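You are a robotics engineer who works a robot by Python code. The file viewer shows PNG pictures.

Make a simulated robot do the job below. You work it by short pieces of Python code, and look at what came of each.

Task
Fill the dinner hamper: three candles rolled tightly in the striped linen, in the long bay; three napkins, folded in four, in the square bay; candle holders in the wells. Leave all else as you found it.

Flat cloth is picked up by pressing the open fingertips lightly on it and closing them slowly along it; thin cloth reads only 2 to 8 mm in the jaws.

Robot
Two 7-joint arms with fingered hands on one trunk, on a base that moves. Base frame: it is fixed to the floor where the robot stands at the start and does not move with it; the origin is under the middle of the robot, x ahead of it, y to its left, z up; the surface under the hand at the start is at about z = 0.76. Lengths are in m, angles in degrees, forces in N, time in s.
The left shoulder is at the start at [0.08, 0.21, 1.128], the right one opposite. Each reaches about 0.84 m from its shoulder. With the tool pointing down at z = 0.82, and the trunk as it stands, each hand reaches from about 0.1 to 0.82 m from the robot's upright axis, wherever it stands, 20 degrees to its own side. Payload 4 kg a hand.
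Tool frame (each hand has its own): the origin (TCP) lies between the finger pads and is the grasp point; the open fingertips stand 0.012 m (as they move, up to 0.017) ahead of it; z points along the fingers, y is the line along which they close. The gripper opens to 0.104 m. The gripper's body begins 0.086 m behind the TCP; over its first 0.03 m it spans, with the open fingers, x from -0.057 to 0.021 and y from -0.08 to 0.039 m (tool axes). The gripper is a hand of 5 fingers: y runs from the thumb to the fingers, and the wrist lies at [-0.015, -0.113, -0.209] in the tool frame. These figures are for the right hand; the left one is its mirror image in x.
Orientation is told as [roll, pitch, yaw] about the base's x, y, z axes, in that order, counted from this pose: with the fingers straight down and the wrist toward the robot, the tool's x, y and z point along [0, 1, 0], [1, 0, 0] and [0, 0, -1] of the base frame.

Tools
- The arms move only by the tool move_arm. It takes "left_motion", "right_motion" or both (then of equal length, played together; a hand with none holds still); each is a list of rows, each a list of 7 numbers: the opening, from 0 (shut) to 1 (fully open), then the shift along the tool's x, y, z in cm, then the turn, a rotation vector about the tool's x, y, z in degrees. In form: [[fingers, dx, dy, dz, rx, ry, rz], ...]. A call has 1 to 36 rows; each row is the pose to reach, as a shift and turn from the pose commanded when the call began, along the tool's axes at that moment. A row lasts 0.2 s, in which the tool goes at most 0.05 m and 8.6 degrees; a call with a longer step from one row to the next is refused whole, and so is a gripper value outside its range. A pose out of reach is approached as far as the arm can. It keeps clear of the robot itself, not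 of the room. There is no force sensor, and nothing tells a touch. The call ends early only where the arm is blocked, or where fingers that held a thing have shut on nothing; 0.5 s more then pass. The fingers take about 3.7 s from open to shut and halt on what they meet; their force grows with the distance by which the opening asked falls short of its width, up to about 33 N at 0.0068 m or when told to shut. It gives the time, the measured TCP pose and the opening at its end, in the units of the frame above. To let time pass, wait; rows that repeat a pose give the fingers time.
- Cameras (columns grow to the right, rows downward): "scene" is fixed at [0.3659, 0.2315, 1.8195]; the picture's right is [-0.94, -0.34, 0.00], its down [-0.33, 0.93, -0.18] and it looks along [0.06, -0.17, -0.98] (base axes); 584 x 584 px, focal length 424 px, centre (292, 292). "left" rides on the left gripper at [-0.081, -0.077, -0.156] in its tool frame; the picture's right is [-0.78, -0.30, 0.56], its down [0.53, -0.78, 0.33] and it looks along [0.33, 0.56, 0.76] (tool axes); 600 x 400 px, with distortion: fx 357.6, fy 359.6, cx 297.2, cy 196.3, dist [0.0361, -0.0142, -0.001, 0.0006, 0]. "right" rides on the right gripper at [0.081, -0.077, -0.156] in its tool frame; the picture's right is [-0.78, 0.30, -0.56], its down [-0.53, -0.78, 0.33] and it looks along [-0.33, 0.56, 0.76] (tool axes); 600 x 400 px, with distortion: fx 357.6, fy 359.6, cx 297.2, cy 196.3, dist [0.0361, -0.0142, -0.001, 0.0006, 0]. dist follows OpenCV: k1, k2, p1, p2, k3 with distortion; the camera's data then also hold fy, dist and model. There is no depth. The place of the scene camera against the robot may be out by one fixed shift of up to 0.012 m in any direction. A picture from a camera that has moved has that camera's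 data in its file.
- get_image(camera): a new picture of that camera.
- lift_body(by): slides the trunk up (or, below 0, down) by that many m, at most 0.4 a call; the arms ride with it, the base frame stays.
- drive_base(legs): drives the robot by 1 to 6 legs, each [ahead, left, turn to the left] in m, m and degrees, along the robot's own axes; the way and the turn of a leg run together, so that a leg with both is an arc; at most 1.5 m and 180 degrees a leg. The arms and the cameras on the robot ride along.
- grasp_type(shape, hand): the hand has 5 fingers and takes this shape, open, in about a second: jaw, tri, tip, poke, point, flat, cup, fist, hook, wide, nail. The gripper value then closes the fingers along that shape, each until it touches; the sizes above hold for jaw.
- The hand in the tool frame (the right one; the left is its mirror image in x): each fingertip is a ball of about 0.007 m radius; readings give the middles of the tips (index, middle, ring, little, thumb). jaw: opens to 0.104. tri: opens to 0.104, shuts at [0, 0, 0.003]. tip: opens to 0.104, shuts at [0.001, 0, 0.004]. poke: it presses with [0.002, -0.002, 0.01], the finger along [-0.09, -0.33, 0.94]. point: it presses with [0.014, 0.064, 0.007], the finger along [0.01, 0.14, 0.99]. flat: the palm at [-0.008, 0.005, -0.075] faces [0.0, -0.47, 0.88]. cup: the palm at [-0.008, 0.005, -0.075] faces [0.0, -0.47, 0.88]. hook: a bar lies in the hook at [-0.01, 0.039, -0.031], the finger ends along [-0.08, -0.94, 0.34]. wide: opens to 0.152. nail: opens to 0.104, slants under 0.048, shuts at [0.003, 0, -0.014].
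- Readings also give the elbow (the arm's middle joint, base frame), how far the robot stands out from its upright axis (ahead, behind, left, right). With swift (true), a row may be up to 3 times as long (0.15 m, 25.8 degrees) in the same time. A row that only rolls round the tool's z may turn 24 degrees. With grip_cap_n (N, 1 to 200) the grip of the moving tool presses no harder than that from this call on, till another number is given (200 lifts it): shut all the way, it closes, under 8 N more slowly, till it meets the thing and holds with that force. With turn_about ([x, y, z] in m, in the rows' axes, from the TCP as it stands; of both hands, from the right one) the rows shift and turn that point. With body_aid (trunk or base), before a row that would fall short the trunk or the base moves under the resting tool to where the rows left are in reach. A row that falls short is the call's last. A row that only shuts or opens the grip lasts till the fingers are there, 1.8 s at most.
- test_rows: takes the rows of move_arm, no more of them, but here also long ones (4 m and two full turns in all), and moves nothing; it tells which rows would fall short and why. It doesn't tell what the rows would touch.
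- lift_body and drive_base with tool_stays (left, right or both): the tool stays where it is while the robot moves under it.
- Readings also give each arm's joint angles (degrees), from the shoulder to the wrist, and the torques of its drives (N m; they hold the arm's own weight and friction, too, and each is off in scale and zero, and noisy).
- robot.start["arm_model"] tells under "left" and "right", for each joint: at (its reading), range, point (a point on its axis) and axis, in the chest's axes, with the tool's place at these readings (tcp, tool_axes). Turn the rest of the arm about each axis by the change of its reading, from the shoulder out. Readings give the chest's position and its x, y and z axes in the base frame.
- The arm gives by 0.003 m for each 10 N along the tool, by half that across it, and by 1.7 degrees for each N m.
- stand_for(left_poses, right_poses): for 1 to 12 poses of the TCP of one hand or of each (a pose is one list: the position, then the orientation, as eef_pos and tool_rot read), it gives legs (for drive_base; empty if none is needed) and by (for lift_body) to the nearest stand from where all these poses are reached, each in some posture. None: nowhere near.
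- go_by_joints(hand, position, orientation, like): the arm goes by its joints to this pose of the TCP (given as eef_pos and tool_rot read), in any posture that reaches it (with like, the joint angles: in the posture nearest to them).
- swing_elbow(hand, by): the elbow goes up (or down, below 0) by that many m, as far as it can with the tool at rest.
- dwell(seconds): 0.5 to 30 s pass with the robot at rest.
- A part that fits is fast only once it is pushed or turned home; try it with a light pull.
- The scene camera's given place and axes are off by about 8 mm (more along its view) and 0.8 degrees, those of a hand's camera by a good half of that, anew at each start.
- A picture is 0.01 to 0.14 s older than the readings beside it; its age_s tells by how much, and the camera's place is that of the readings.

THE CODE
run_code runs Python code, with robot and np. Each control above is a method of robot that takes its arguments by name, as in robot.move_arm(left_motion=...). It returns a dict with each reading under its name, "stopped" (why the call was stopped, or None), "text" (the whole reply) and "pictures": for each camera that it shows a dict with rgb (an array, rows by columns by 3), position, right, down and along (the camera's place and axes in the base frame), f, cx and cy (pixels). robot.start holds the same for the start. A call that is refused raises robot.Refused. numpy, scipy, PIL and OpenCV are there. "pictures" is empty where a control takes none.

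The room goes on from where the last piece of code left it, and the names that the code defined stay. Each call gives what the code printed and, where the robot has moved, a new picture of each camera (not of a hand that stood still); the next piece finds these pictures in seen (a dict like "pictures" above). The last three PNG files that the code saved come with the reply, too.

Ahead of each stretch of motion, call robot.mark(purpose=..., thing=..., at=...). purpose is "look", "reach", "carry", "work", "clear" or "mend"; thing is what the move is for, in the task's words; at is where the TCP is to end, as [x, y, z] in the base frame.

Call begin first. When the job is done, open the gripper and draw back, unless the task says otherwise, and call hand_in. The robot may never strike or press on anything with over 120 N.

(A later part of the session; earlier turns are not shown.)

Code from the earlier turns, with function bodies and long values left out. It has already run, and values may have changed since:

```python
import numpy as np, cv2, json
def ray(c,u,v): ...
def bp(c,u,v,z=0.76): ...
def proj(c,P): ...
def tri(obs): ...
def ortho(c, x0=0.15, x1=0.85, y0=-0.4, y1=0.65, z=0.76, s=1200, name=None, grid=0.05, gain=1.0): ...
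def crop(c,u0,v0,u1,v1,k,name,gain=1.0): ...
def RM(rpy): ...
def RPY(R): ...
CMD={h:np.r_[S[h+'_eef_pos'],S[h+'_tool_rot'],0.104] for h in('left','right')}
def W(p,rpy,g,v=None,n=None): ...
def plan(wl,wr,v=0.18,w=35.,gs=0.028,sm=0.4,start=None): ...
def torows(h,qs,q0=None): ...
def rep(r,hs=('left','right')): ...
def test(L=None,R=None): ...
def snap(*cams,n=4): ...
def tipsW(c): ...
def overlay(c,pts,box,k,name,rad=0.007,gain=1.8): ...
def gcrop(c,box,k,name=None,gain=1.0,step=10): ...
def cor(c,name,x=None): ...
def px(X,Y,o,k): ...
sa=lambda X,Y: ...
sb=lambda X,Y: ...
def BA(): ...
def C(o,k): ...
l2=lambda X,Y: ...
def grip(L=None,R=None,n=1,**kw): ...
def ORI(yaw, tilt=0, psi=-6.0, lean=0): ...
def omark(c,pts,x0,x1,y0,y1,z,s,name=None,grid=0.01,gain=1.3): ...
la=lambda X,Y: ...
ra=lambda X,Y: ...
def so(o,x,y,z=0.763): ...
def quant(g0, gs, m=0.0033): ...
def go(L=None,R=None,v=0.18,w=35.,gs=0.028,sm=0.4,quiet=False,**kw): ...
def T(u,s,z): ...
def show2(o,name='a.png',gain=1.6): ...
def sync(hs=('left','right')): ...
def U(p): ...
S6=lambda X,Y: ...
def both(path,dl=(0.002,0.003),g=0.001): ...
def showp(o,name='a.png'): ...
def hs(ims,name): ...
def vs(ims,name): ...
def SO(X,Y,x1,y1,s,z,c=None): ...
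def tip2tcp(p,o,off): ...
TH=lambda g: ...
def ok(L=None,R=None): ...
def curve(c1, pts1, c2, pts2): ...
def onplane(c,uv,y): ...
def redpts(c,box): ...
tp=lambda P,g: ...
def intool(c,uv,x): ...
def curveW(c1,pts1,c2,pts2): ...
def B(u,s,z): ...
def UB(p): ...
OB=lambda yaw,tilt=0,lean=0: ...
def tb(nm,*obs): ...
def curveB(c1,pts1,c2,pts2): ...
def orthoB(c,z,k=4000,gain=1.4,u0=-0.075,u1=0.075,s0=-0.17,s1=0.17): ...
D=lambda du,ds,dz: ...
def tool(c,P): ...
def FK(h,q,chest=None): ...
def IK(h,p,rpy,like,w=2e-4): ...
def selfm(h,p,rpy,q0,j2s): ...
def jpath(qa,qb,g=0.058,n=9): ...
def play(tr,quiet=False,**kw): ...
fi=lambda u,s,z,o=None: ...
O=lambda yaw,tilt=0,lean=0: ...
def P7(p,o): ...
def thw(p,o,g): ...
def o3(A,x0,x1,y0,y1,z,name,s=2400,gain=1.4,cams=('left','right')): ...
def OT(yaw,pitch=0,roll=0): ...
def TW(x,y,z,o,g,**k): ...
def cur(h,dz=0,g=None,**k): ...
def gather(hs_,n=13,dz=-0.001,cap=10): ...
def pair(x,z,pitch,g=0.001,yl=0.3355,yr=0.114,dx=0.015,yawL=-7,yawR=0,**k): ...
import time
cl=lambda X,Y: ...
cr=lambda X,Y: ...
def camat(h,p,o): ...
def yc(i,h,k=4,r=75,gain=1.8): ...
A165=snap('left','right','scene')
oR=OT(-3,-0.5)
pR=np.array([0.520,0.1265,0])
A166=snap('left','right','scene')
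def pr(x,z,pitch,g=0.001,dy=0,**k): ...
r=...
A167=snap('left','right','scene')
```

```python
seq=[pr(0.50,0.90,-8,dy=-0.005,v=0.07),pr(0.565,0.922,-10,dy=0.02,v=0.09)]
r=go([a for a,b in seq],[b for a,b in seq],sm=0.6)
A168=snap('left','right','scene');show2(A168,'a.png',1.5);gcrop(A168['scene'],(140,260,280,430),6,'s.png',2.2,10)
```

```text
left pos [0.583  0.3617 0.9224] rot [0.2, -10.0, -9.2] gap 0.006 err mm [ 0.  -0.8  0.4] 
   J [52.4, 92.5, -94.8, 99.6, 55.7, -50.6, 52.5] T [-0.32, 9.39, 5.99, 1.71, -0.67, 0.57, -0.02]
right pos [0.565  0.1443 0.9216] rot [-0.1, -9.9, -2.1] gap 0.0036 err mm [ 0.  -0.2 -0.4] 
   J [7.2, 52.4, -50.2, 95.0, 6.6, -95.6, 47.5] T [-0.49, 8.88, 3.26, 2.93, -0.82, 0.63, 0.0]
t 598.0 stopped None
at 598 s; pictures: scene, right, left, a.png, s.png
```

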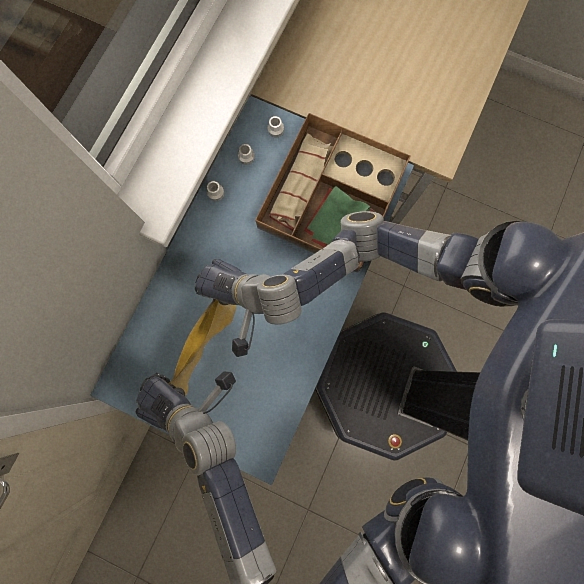

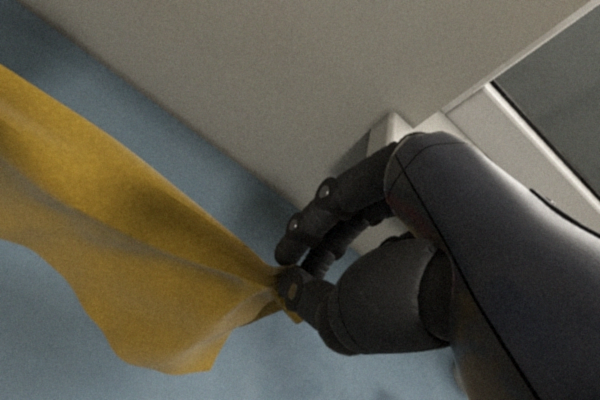

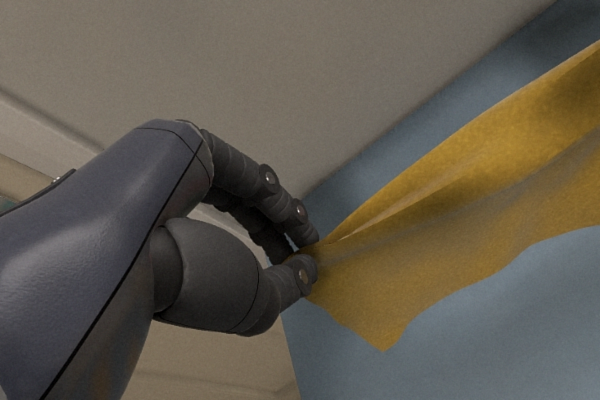

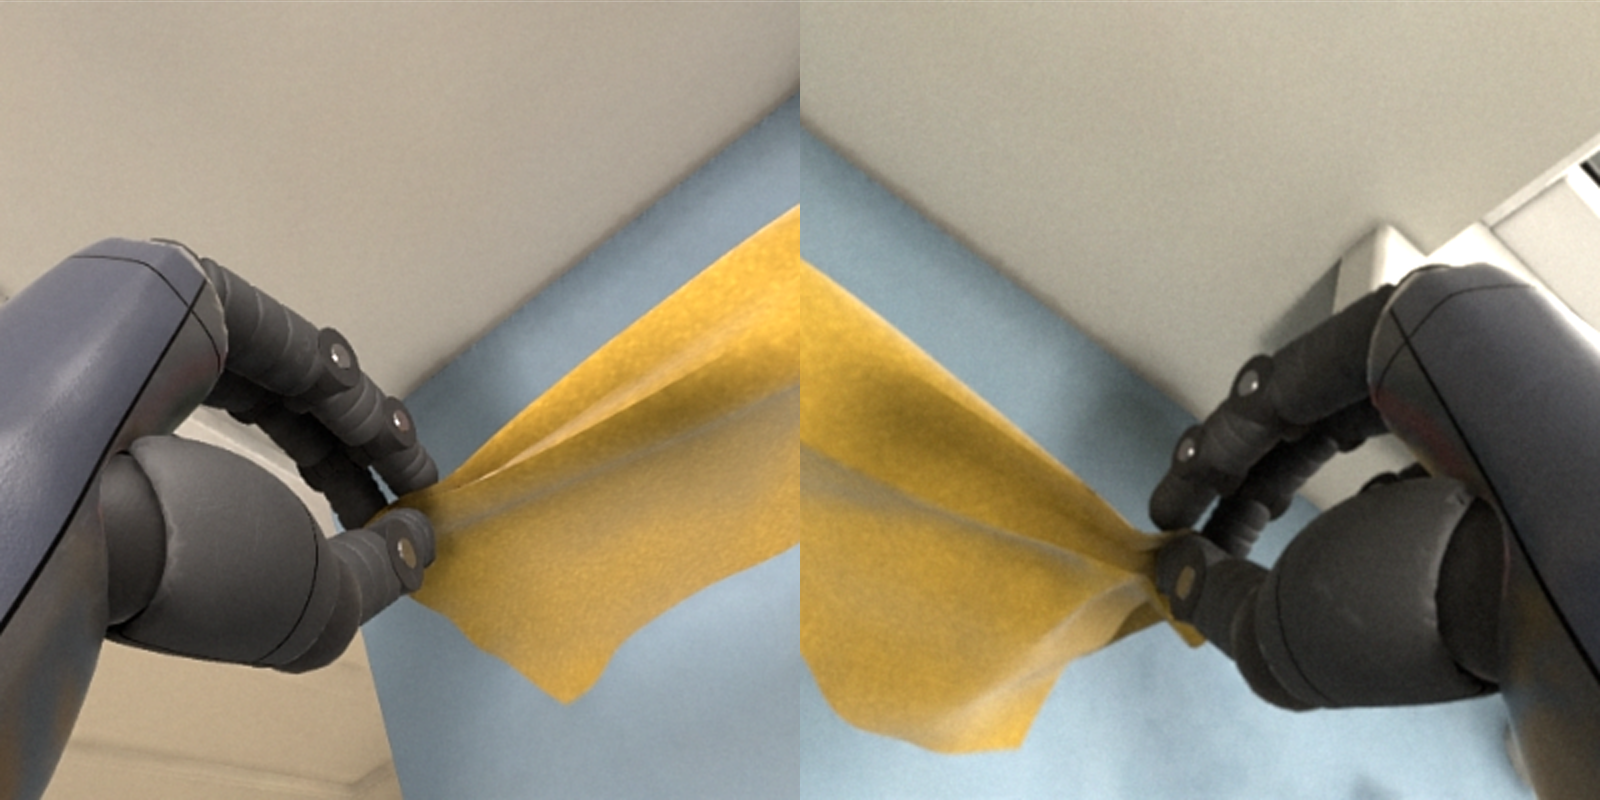

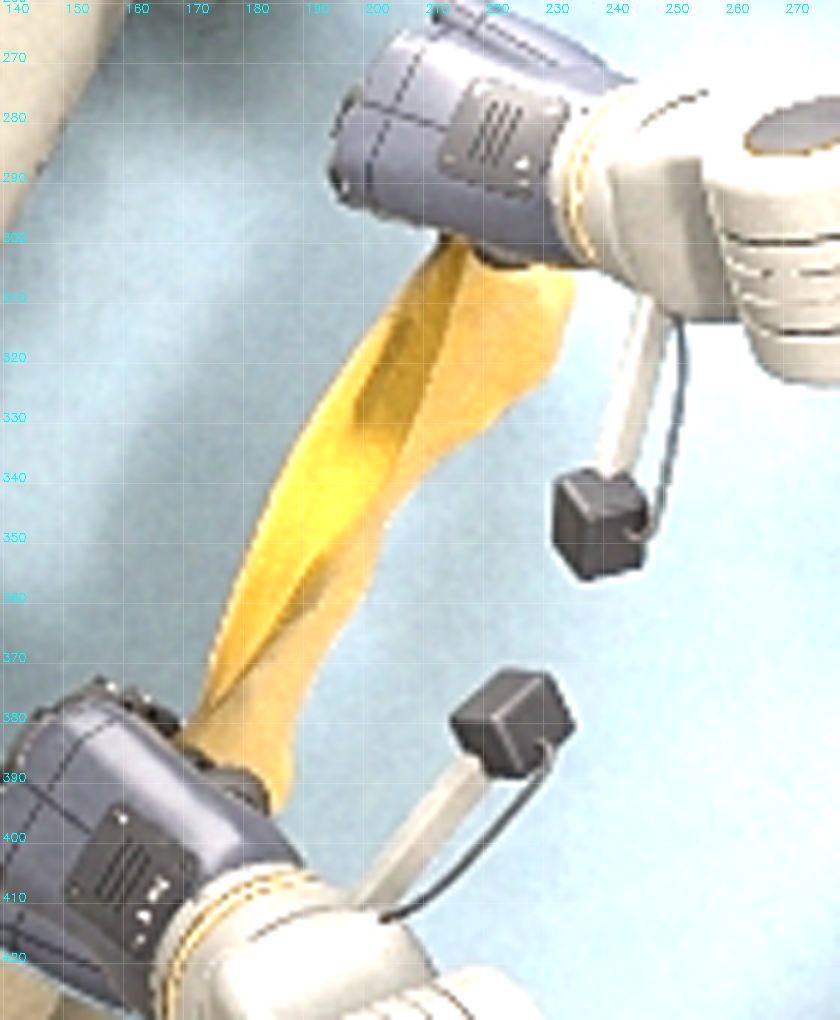

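```python
time.sleep(1.0)
A=snap('left','right');show2(A,'b.png',1.5)
dy=0.02
seq=[pr(0.553,0.897,-11,dy=dy),pr(0.52,0.872,-14,dy=dy),pr(0.475,0.828,-18,dy=dy),pr(0.443,0.790,-21,dy=dy),pr(0.427,0.7765,-22,dy=dy,v=0.05)]
print(ok([a for a,b in seq],[b for a,b in seq]))
r=go([a for a,b in seq],[b for a,b in seq],v=0.09,sm=0.4)
A169=snap('left','right','scene');show2(A169,'a.png',1.5);ortho(A169['scene'],0.38,0.62,0.06,0.44,0.766,3000,'s.png',grid=0.02,gain=1.7)
```

```text
OK
left pos [0.4449 0.3606 0.7768] rot [-0.1, -22.1, -9.2] gap 0.006 err mm [-0.1 -1.9  0.3] 
   J [85.9, 56.9, -128.6, 118.7, -14.3, -42.3, 71.5] T [-1.04, 5.09, 4.39, 6.38, -0.56, 0.34, -0.18]
right pos [0.4269 0.1438 0.7766] rot [0.1, -21.8, -1.9] gap 0.0036 err mm [-0.1 -0.7  0.1] 
   J [55.7, 16.3, -114.2, 110.8, -37.6, -76.5, 65.0] T [-0.48, 1.71, 1.24, 4.68, -0.83, 0.34, 0.01]
t 602.4 stopped None
at 602 s; pictures: scene, right, left, b.png, a.png, s.png
```

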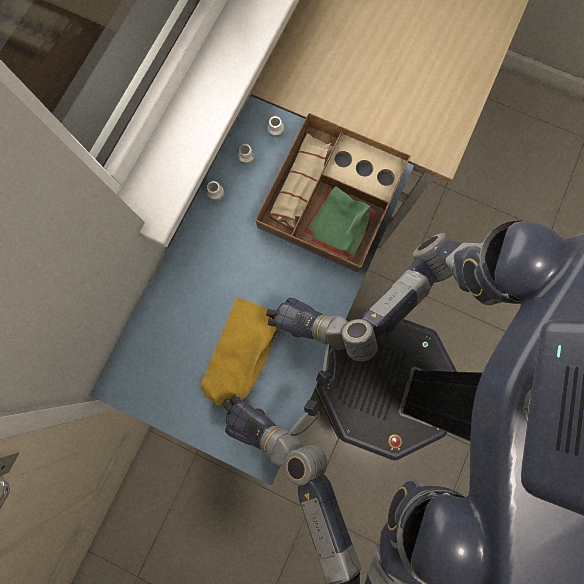

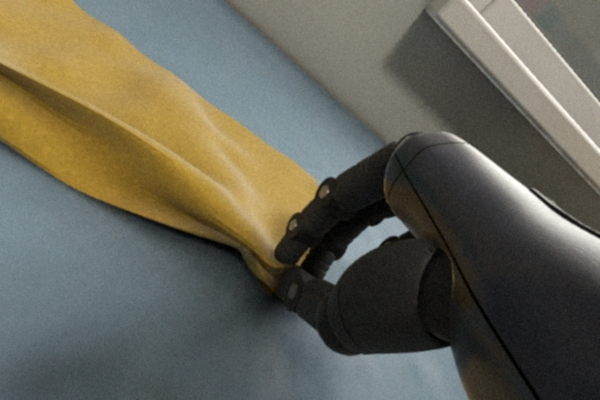

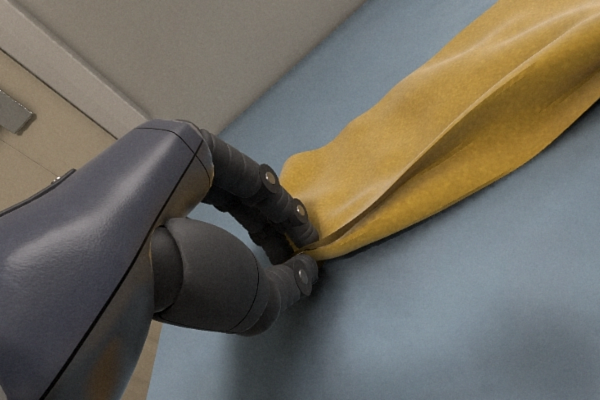

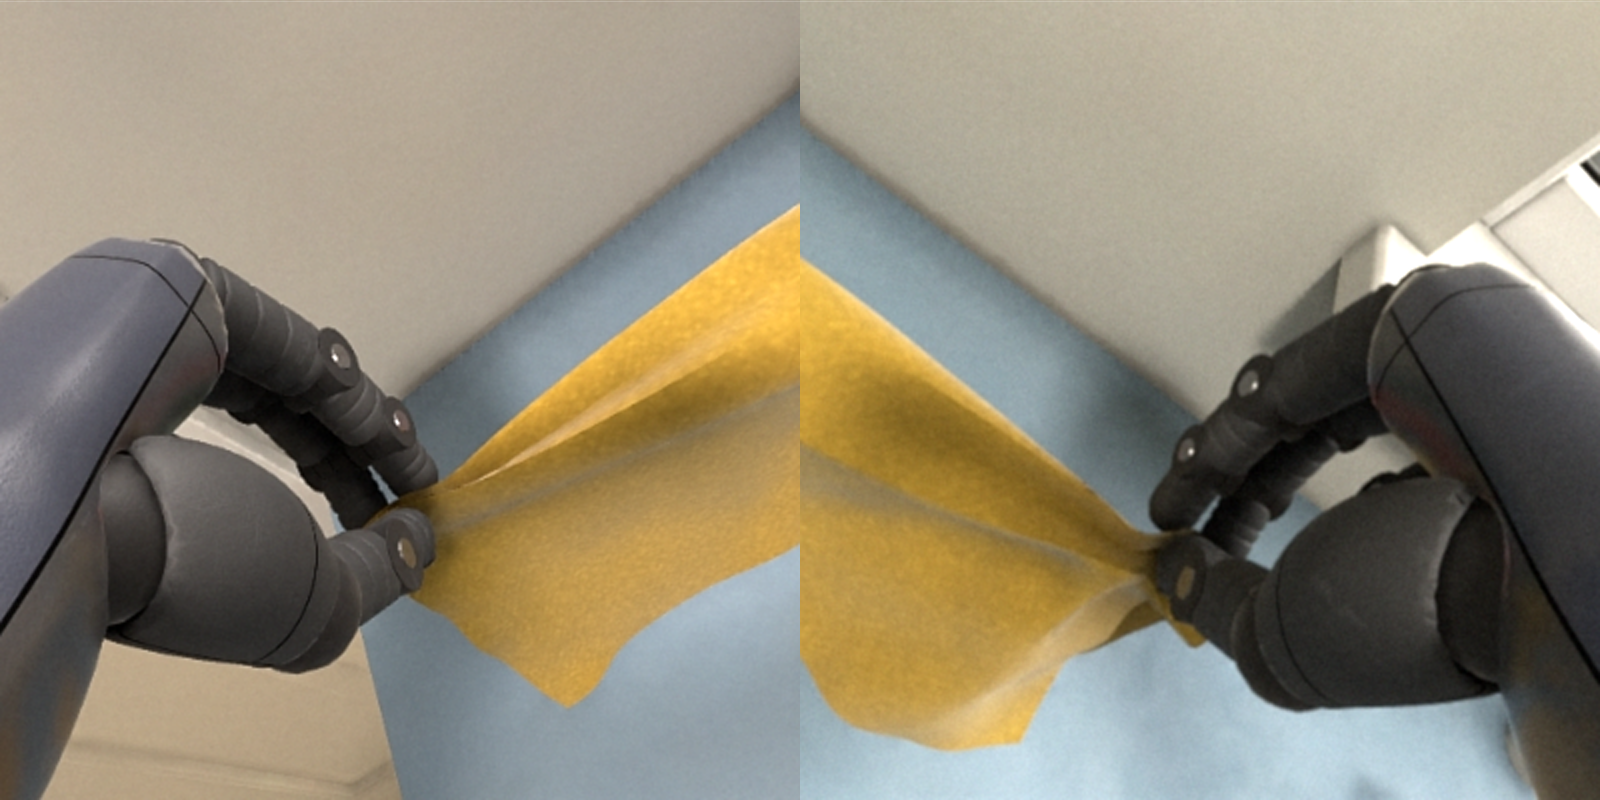

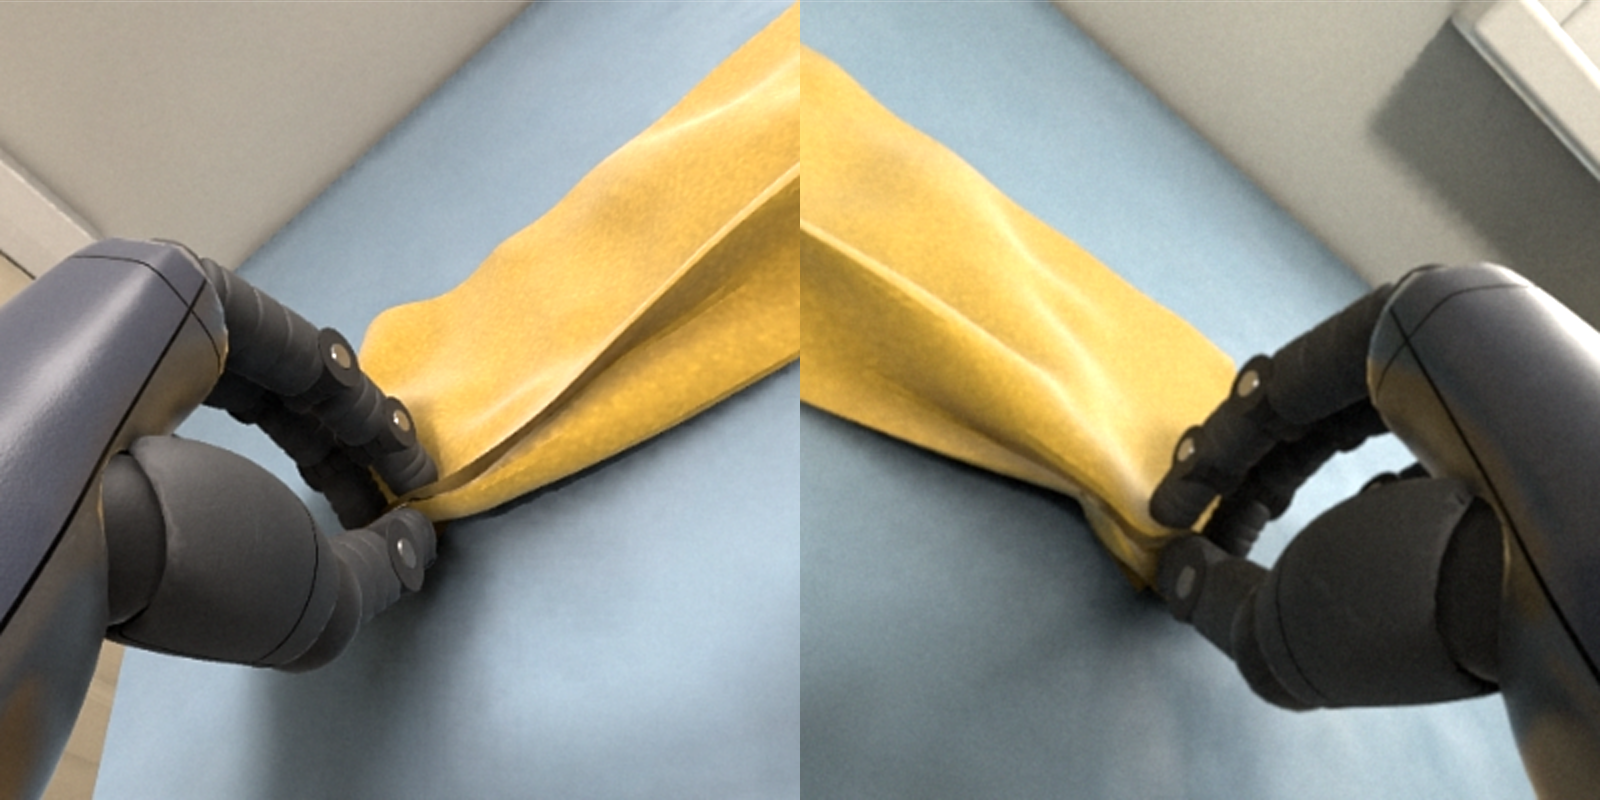

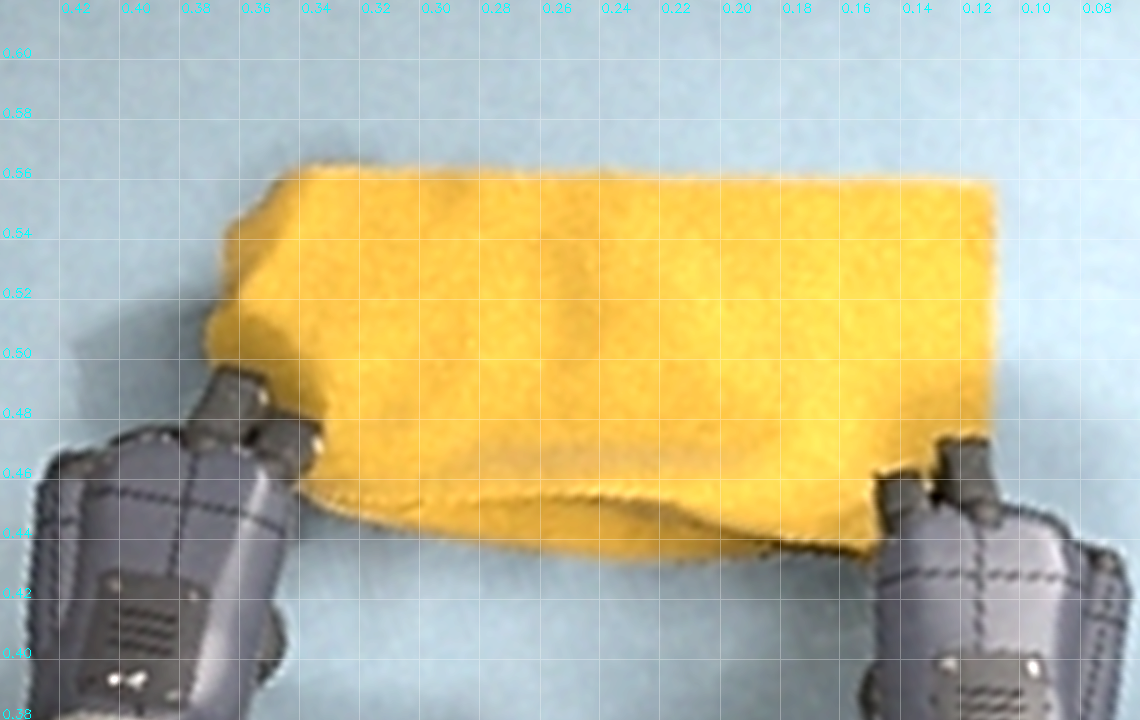

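```python
l0,r0=CMD['left'].copy(),CMD['right'].copy()
robot.mark(purpose='clear',thing='yellow napkin',at=[0.413,0.142,0.80])
Lw=[W(l0[:3]+[0,0,0.005],l0[3:6],0.028,n=5),W(l0[:3]+[-0.016,0.004,0.024],l0[3:6],0.03,v=0.08),W((0.44,0.42,0.835),OT(-30,-28),0.03),W((0.455,0.445,0.84),OT(-45,-30),0.03)]
Rw=[W(r0[:3]+[0,0,0.005],r0[3:6],0.028,n=5),W(r0[:3]+[-0.014,-0.002,0.024],OT(0,-19),0.034,v=0.08),W((0.425,0.14,0.83),OT(20,-10),0.045),W((0.44,0.145,0.84),OT(35,-6),0.05)]
print(ok(Lw,Rw))
r=go(Lw,Rw,v=0.12,sm=0.3)
A170=snap('left','right','scene');gcrop(A170['left'],(300,20,600,340),4,'c.png',1.7,20);gcrop(A170['right'],(0,0,450,400),2,'d.png',1.6,50);ortho(A170['scene'],0.38,0.62,0.06,0.44,0.766,3000,'s.png',grid=0.02,gain=1.7)
```

```text
OK
left pos [0.4548 0.4442 0.8405] rot [0.1, -30.3, -45.2] gap 0.0281 err mm [-0.2 -0.8  0.5] 
   J [89.0, 84.4, -120.4, 98.7, -6.0, 28.4, 70.7] T [-0.49, 7.98, 5.68, 3.21, 0.62, 0.49, -0.11]
right pos [0.4395 0.1445 0.8398] rot [-0.1, -5.9, 35.1] gap 0.0489 err mm [-0.5 -0.5 -0.2] 
   J [39.0, 34.4, -74.3, 115.5, 25.8, -78.3, 16.4] T [-0.16, 4.78, 3.08, 4.03, -0.36, 0.85, -0.06]
t 606.4 stopped None
at 606 s; pictures: scene, right, left, c.png, d.png, s.png
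```

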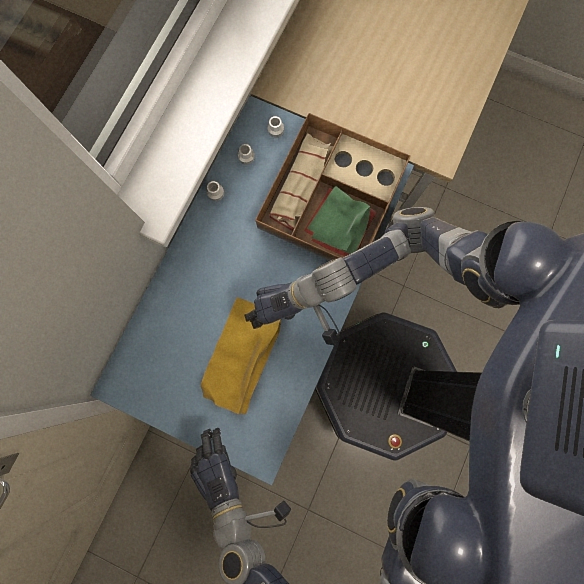

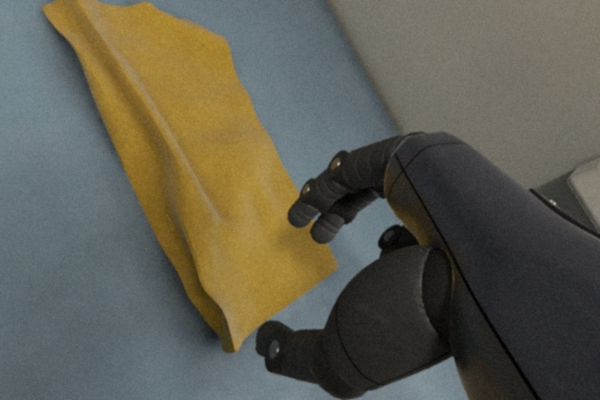

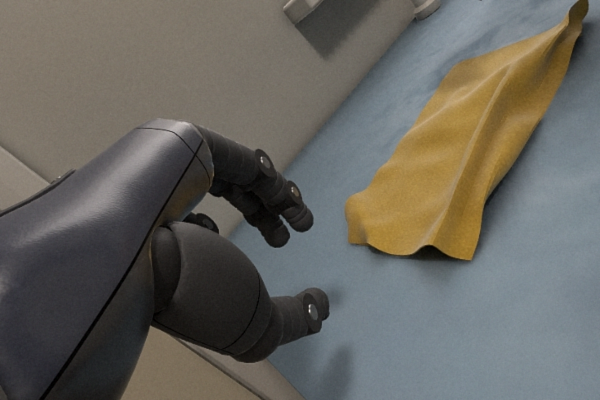

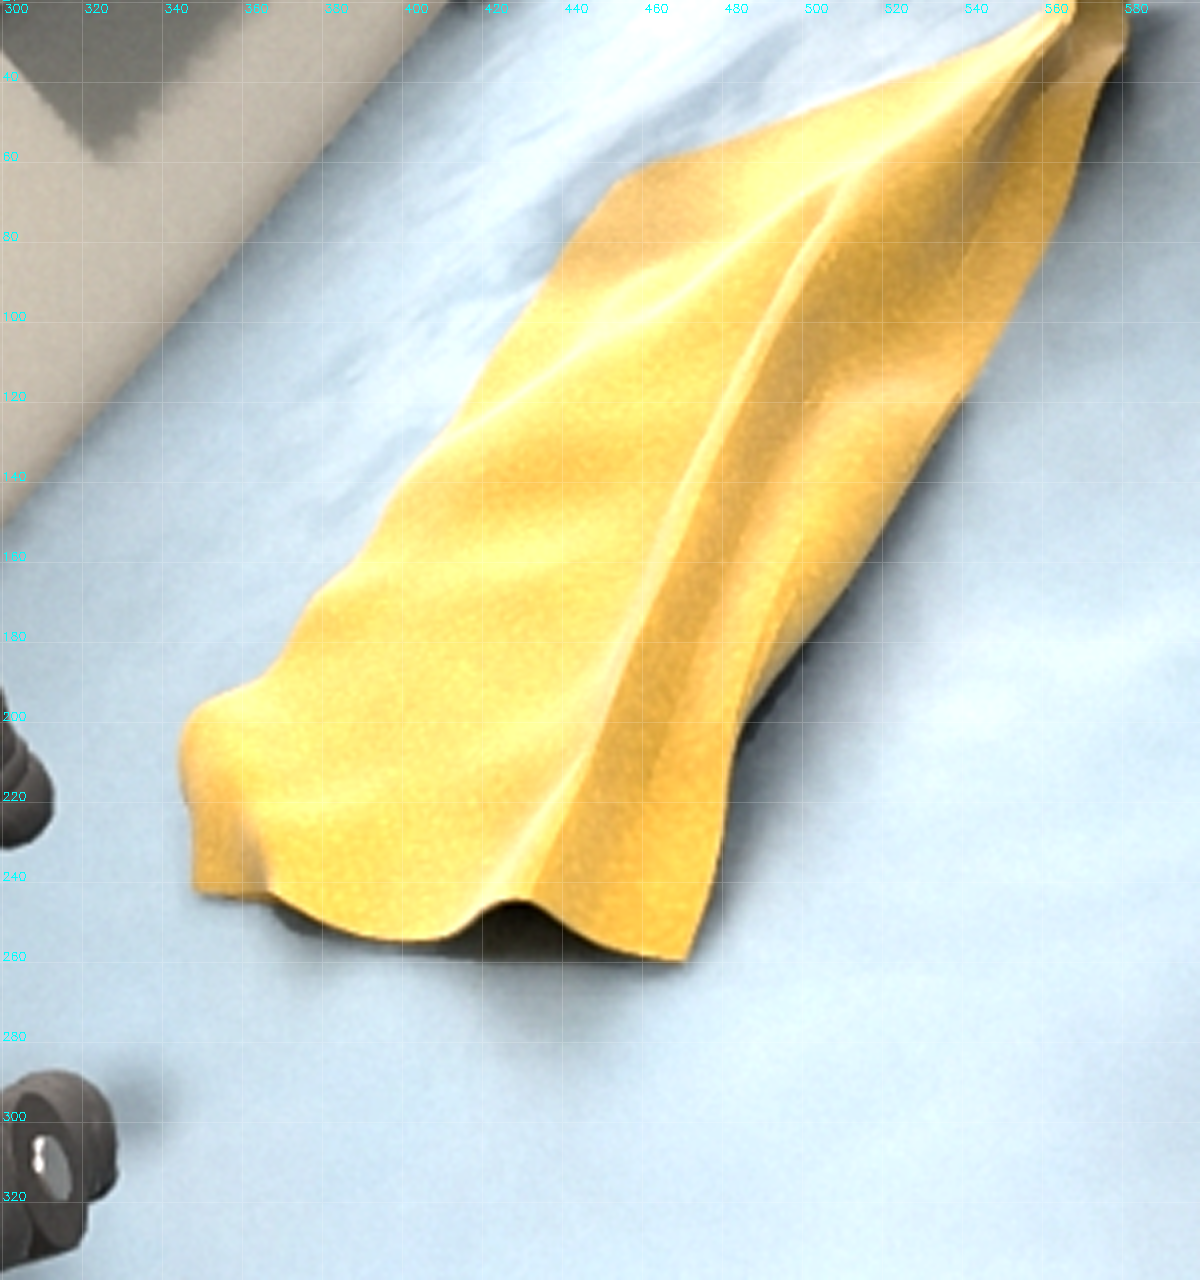

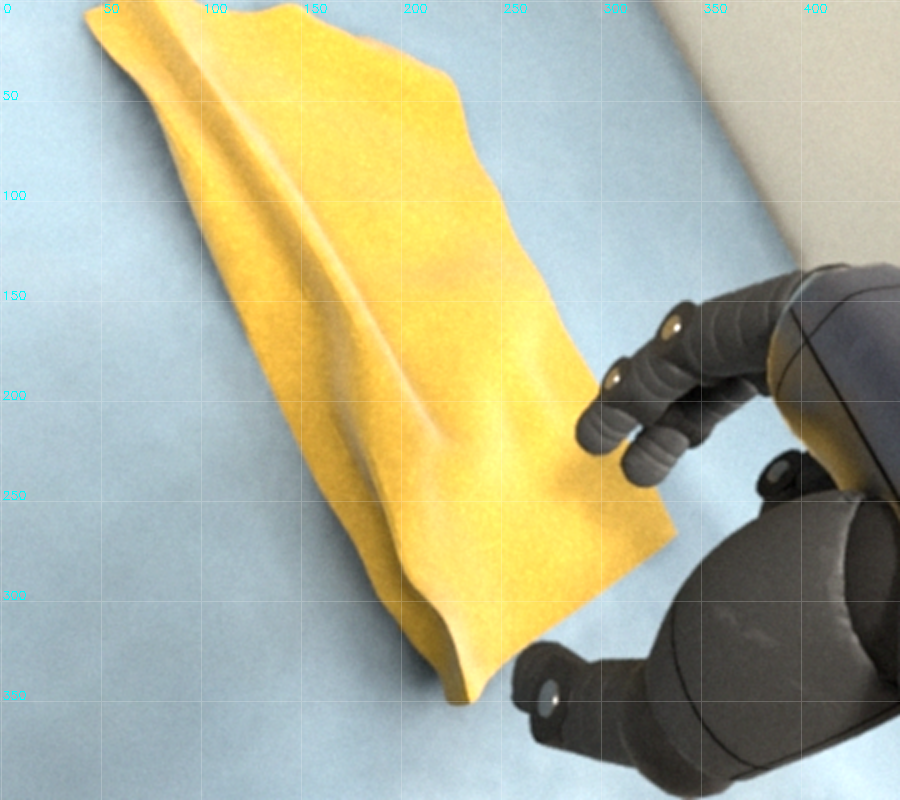

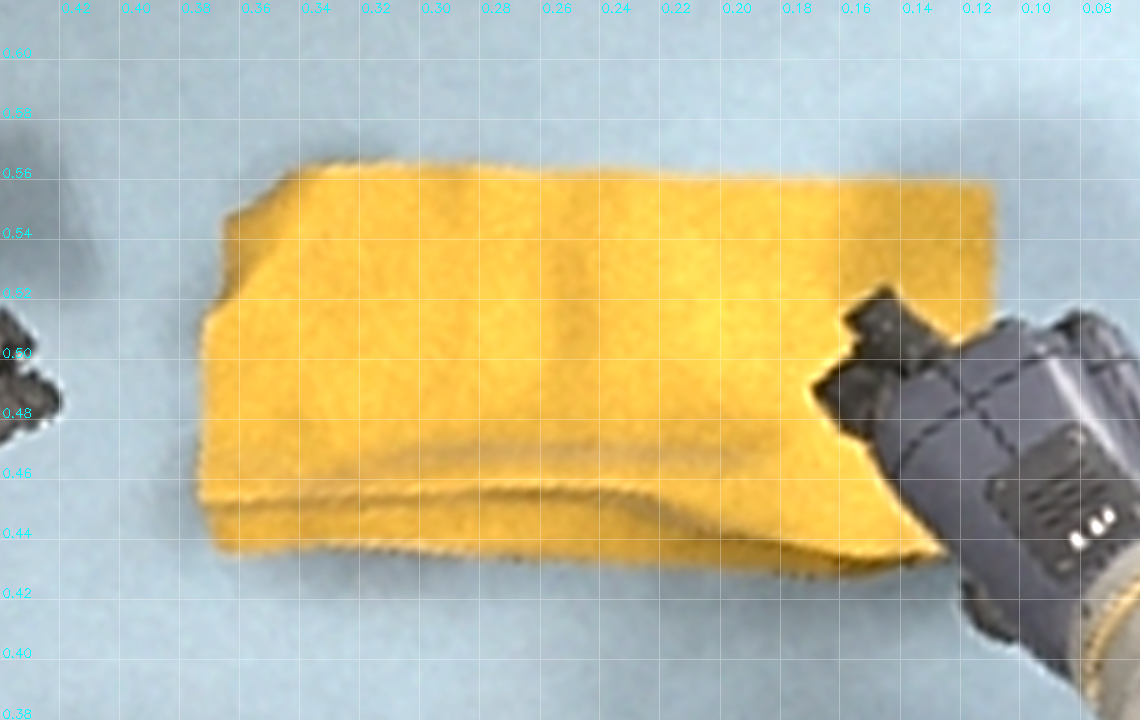

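```python
o=OT(88,-0.4);p=np.array([0.486,0.250,0])
robot.mark(purpose='reach',thing='yellow napkin (middle, second fold)',at=[0.486,0.25,0.7706])
r=go(None,[W(p+[0,-0.005,0.82],OT(82,-1),0.06),W(p+[0,0,0.795],o,0.06),W(p+[0,0,0.7706],o,0.06,v=0.04)],w=40,sm=0.3)
robot.mark(purpose='work',thing='yellow napkin (second fold)',at=[0.486,0.25,0.82])
r=go(None,[W(p+[0,0,0.7700],o,0.03,n=7)],sm=0.0001,grip_cap_n=10)
A171=snap('left','right','scene');gcrop(A171['left'],(300,0,600,320),3,'c.png',1.7,20);gcrop(A171['right'],(0,0,450,400),2,'d.png',1.6,50);ortho(A171['scene'],0.38,0.62,0.06,0.44,0.766,3000,'s.png',grid=0.02,gain=1.7)
```

```text
right pos [0.4859 0.2498 0.773 ] rot [0.2, -0.3, 87.9] gap 0.0595 err mm [-0.1 -0.2  2.4] 
   J [10.7, 54.2, -67.3, 68.9, 73.3, -66.1, -43.1] T [-0.74, 7.98, 3.33, 1.72, -0.13, 0.34, -0.17]
t 609.0 stopped None
right pos [0.4863 0.2506 0.7715] rot [0.1, -0.5, 87.9] gap 0.0234 err mm [0.3 0.6 1.5] 
   J [10.6, 54.0, -67.2, 68.7, 73.4, -65.9, -43.5] T [0.0, 8.17, 3.21, 2.44, -0.08, 0.02, -0.08]
t 613.2 stopped None
at 613 s; pictures: scene, right, c.png, d.png, s.png
```

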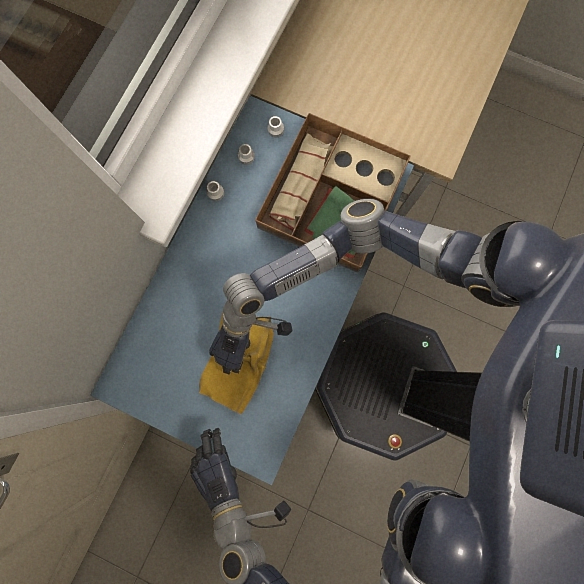

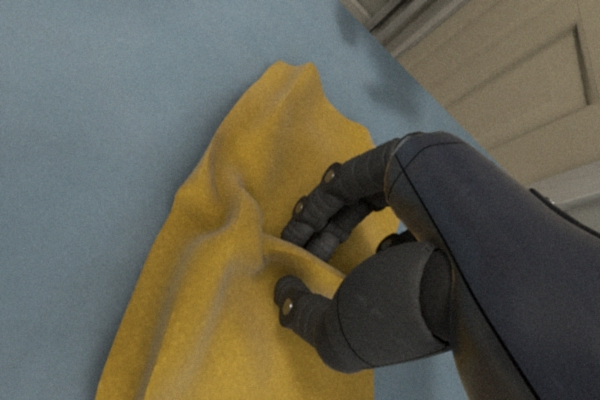

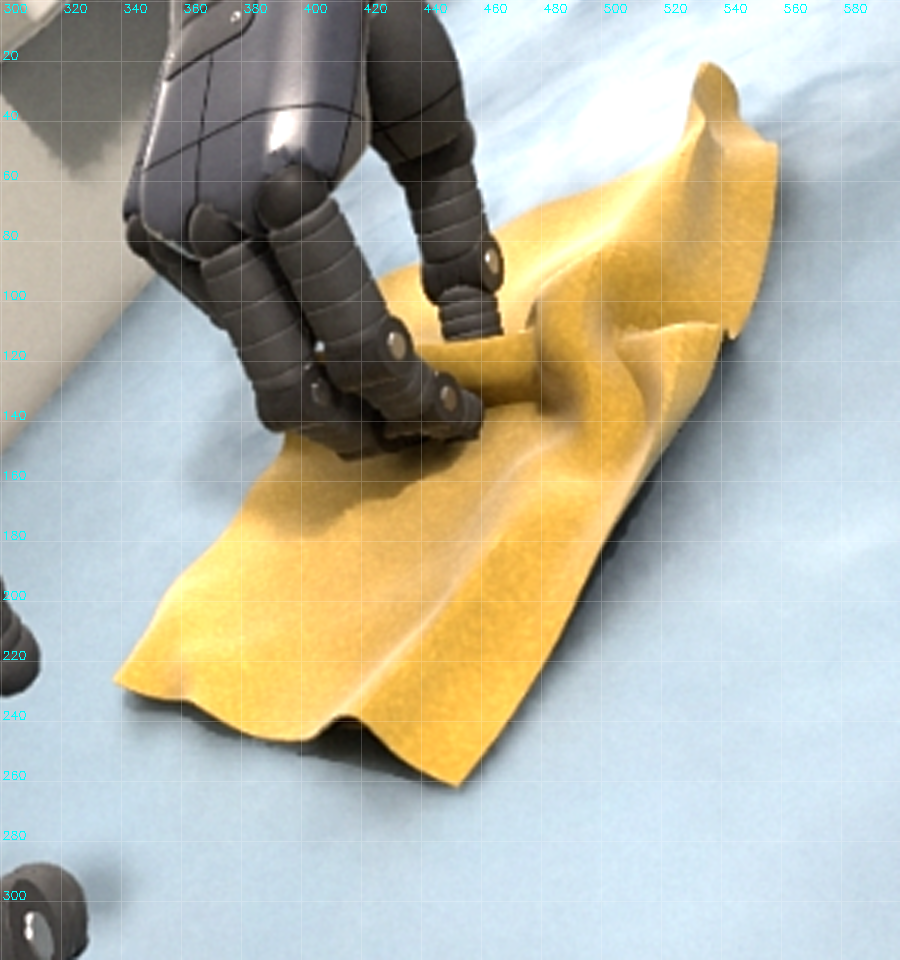

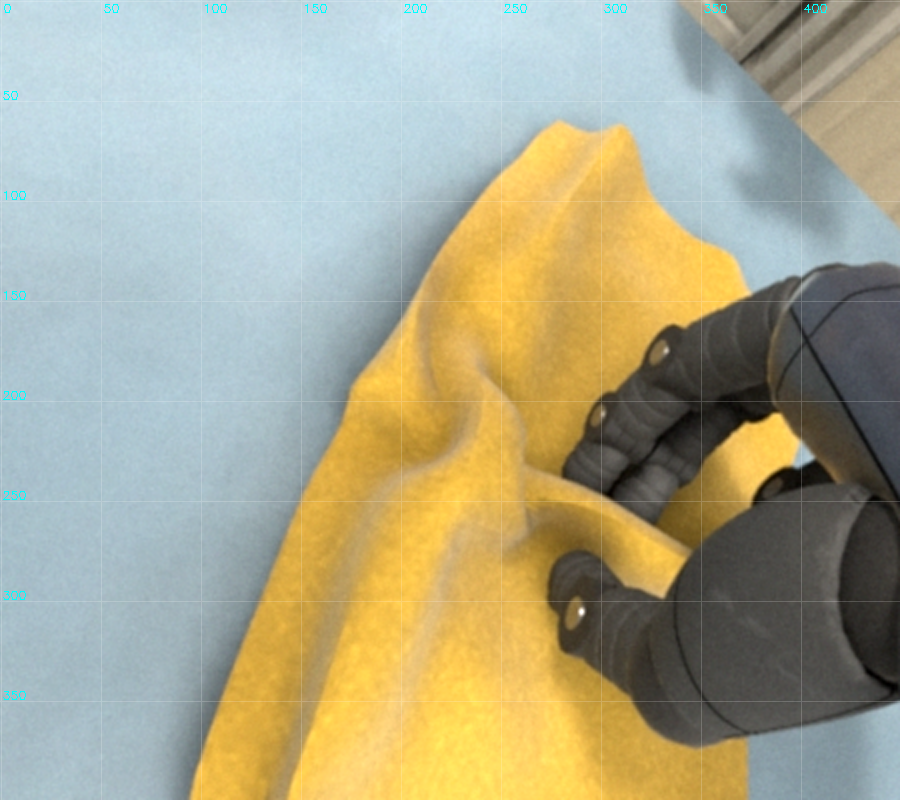

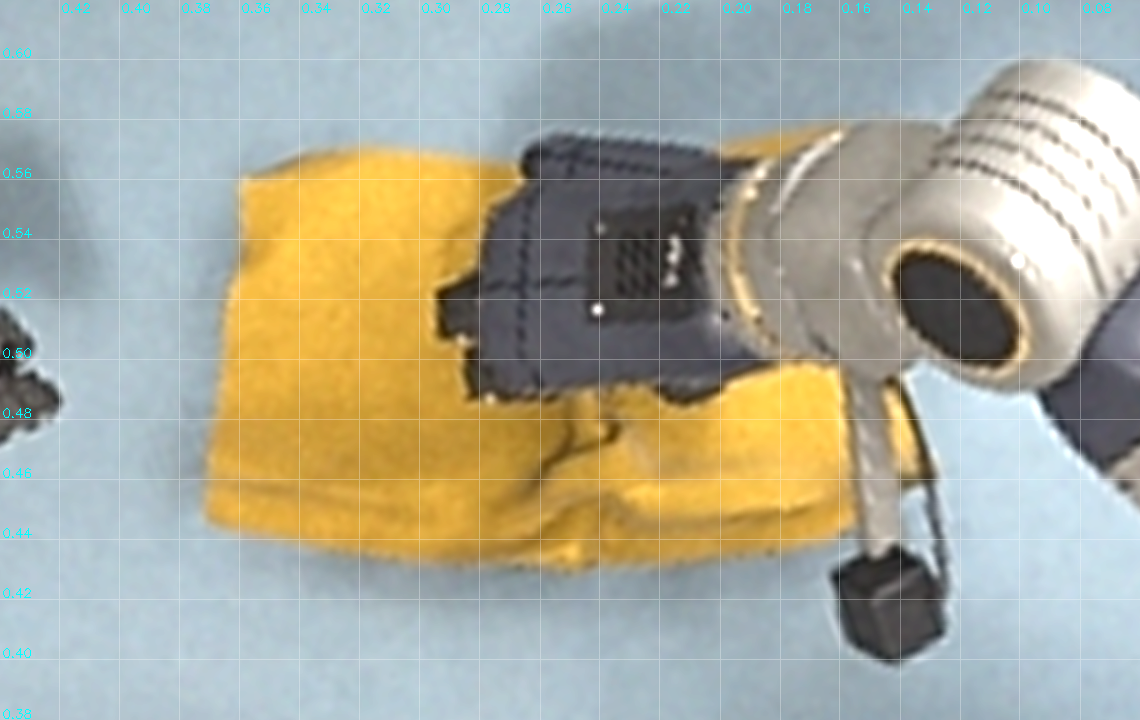

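```python
r=go(None,[W(p+[0,0,0.7708],o,0.001,n=6)],sm=0.0001,grip_cap_n=10)
print(r['right_fingertips'])
if r['right_finger_gap']>0.003:
    r=go(None,[W(p+[0,0,0.835],o,0.001,v=0.06)])
A172=snap('left','right','scene');gcrop(A172['left'],(300,0,600,320),3,'c.png',1.8,20);gcrop(A172['right'],(0,0,450,400),2,'d.png',1.6,50);gcrop(A172['scene'],(180,295,300,415),8,'s.png',2.0,10)
```

```text
right pos [0.4857 0.2494 0.771 ] rot [0.2, -0.3, 87.9] gap 0.014 err mm [-0.3 -0.6  0.2] 
   J [10.8, 54.0, -67.3, 68.9, 73.2, -66.0, -43.3] T [-0.41, 8.69, 4.08, 2.78, 0.18, 0.29, -0.02]
t 615.3 stopped None
[[0.0084, 0.0113, 0.0022], [-0.0091, 0.0105, 0.002], [-0.0244, -0.0067, -0.0647], [-0.0373, -0.0059, -0.0698], [0.0015, -0.0054, 0.0001]]
right pos [0.4862 0.2495 0.8345] rot [0.2, -0.2, 87.9] gap 0.0091 err mm [ 0.2 -0.5 -0.5] 
   J [10.9, 60.2, -64.8, 73.6, 75.6, -72.0, -37.3] T [-1.0, 10.04, 5.14, 2.66, 0.33, 0.58, -0.05]
t 617.4 stopped None
at 618 s; pictures: scene, right, c.png, d.png, s.png
```

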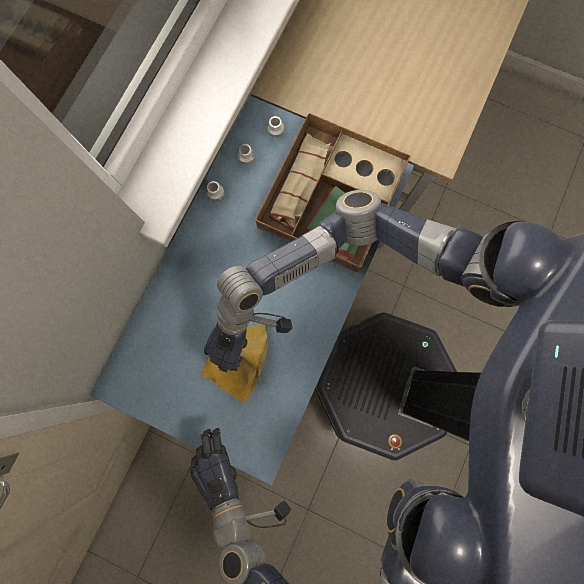

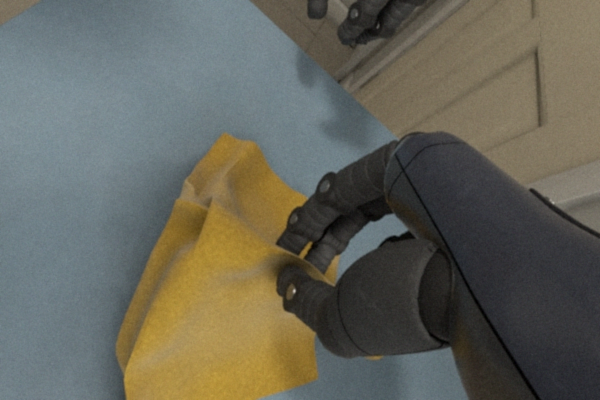

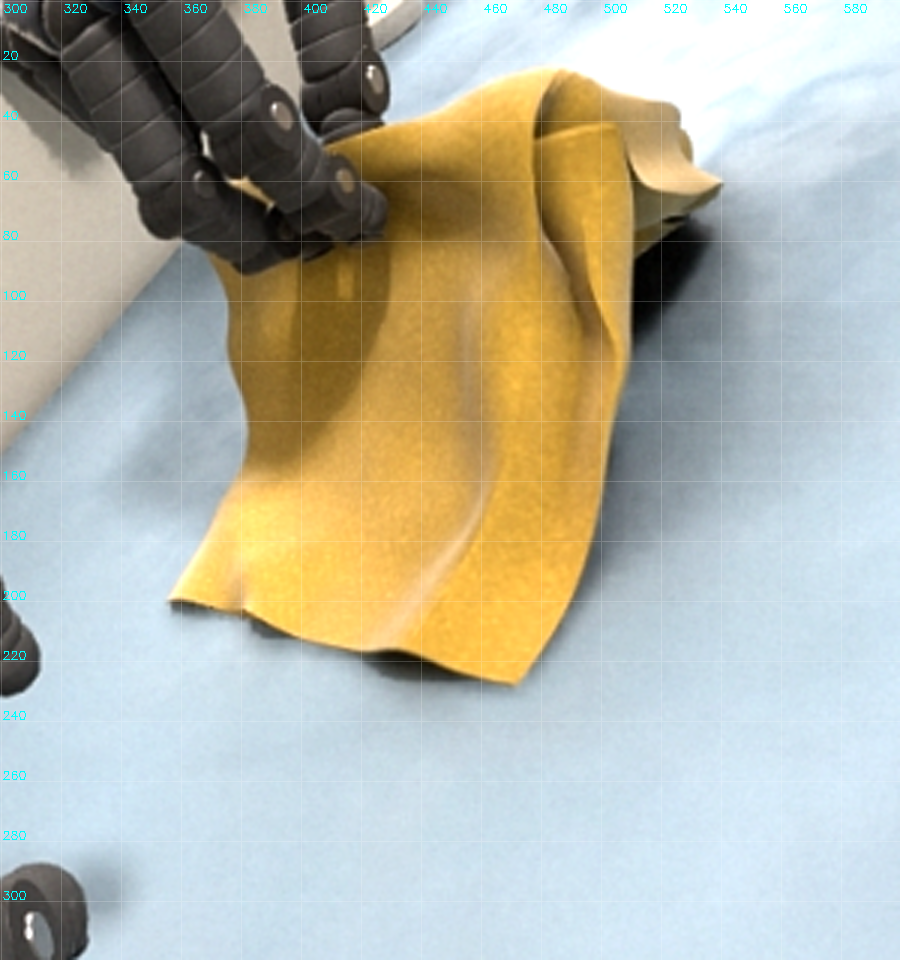

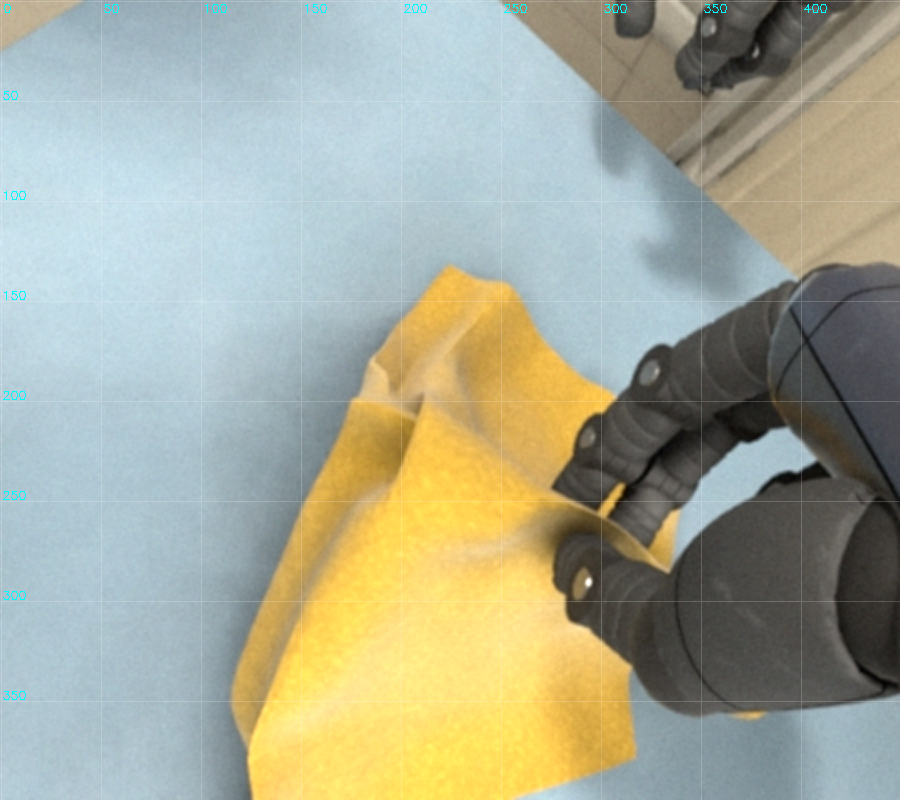

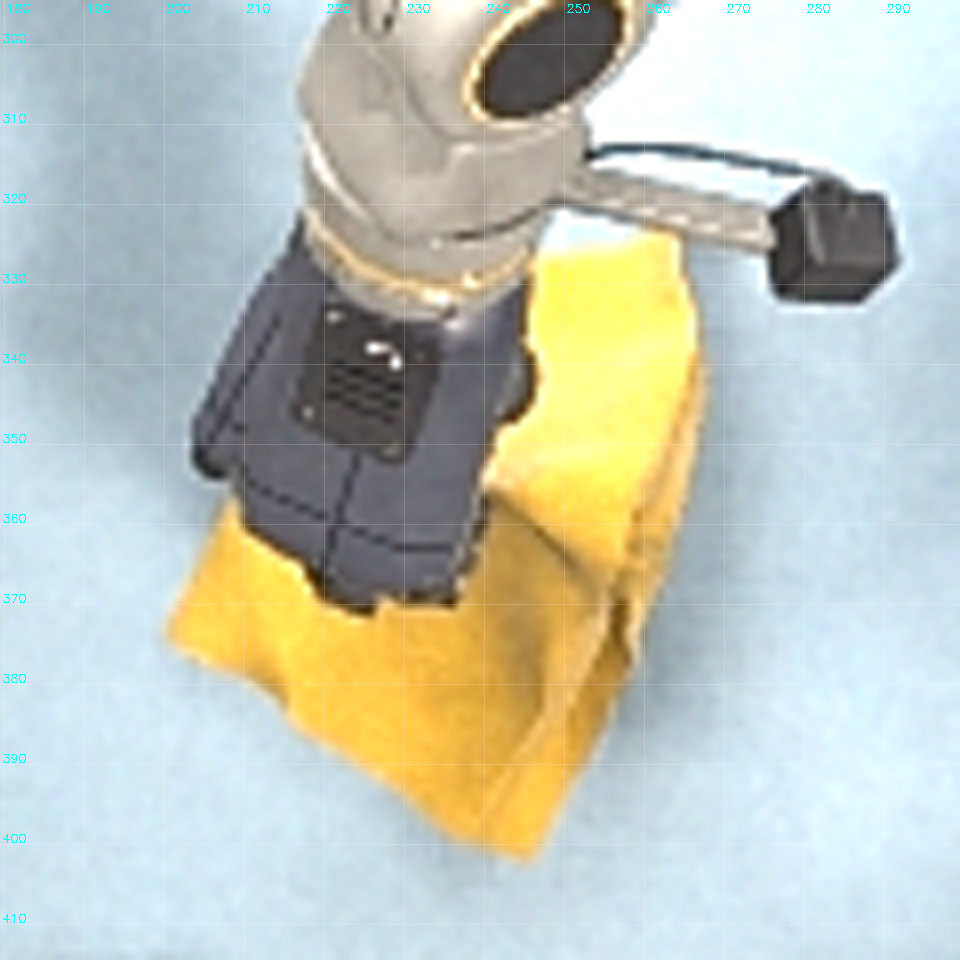

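```python
robot.mark(purpose='carry',thing='yellow napkin to the square bay',at=[0.358,-0.188,0.812])
r=go(None,[W((0.483,0.243,0.903),o,0.001,v=0.08)])
A173=snap('left','right','scene');gcrop(A173['left'],(300,0,600,240),4,'c.png',2.0,20);gcrop(A173['right'],(0,0,450,400),2,'d.png',1.6,50);gcrop(A173['scene'],(180,295,300,415),8,'s.png',2.0,10)
```

```text
right pos [0.483  0.2425 0.9026] rot [0.1, -0.2, 87.9] gap 0.0086 err mm [ 0.  -0.5 -0.4] 
   J [11.4, 66.9, -61.3, 77.3, 79.3, -78.4, -32.1] T [-0.29, 9.72, 5.37, 1.97, 0.34, 0.65, -0.09]
t 619.5 stopped None
at 620 s; pictures: scene, right, c.png, d.png, s.png
```

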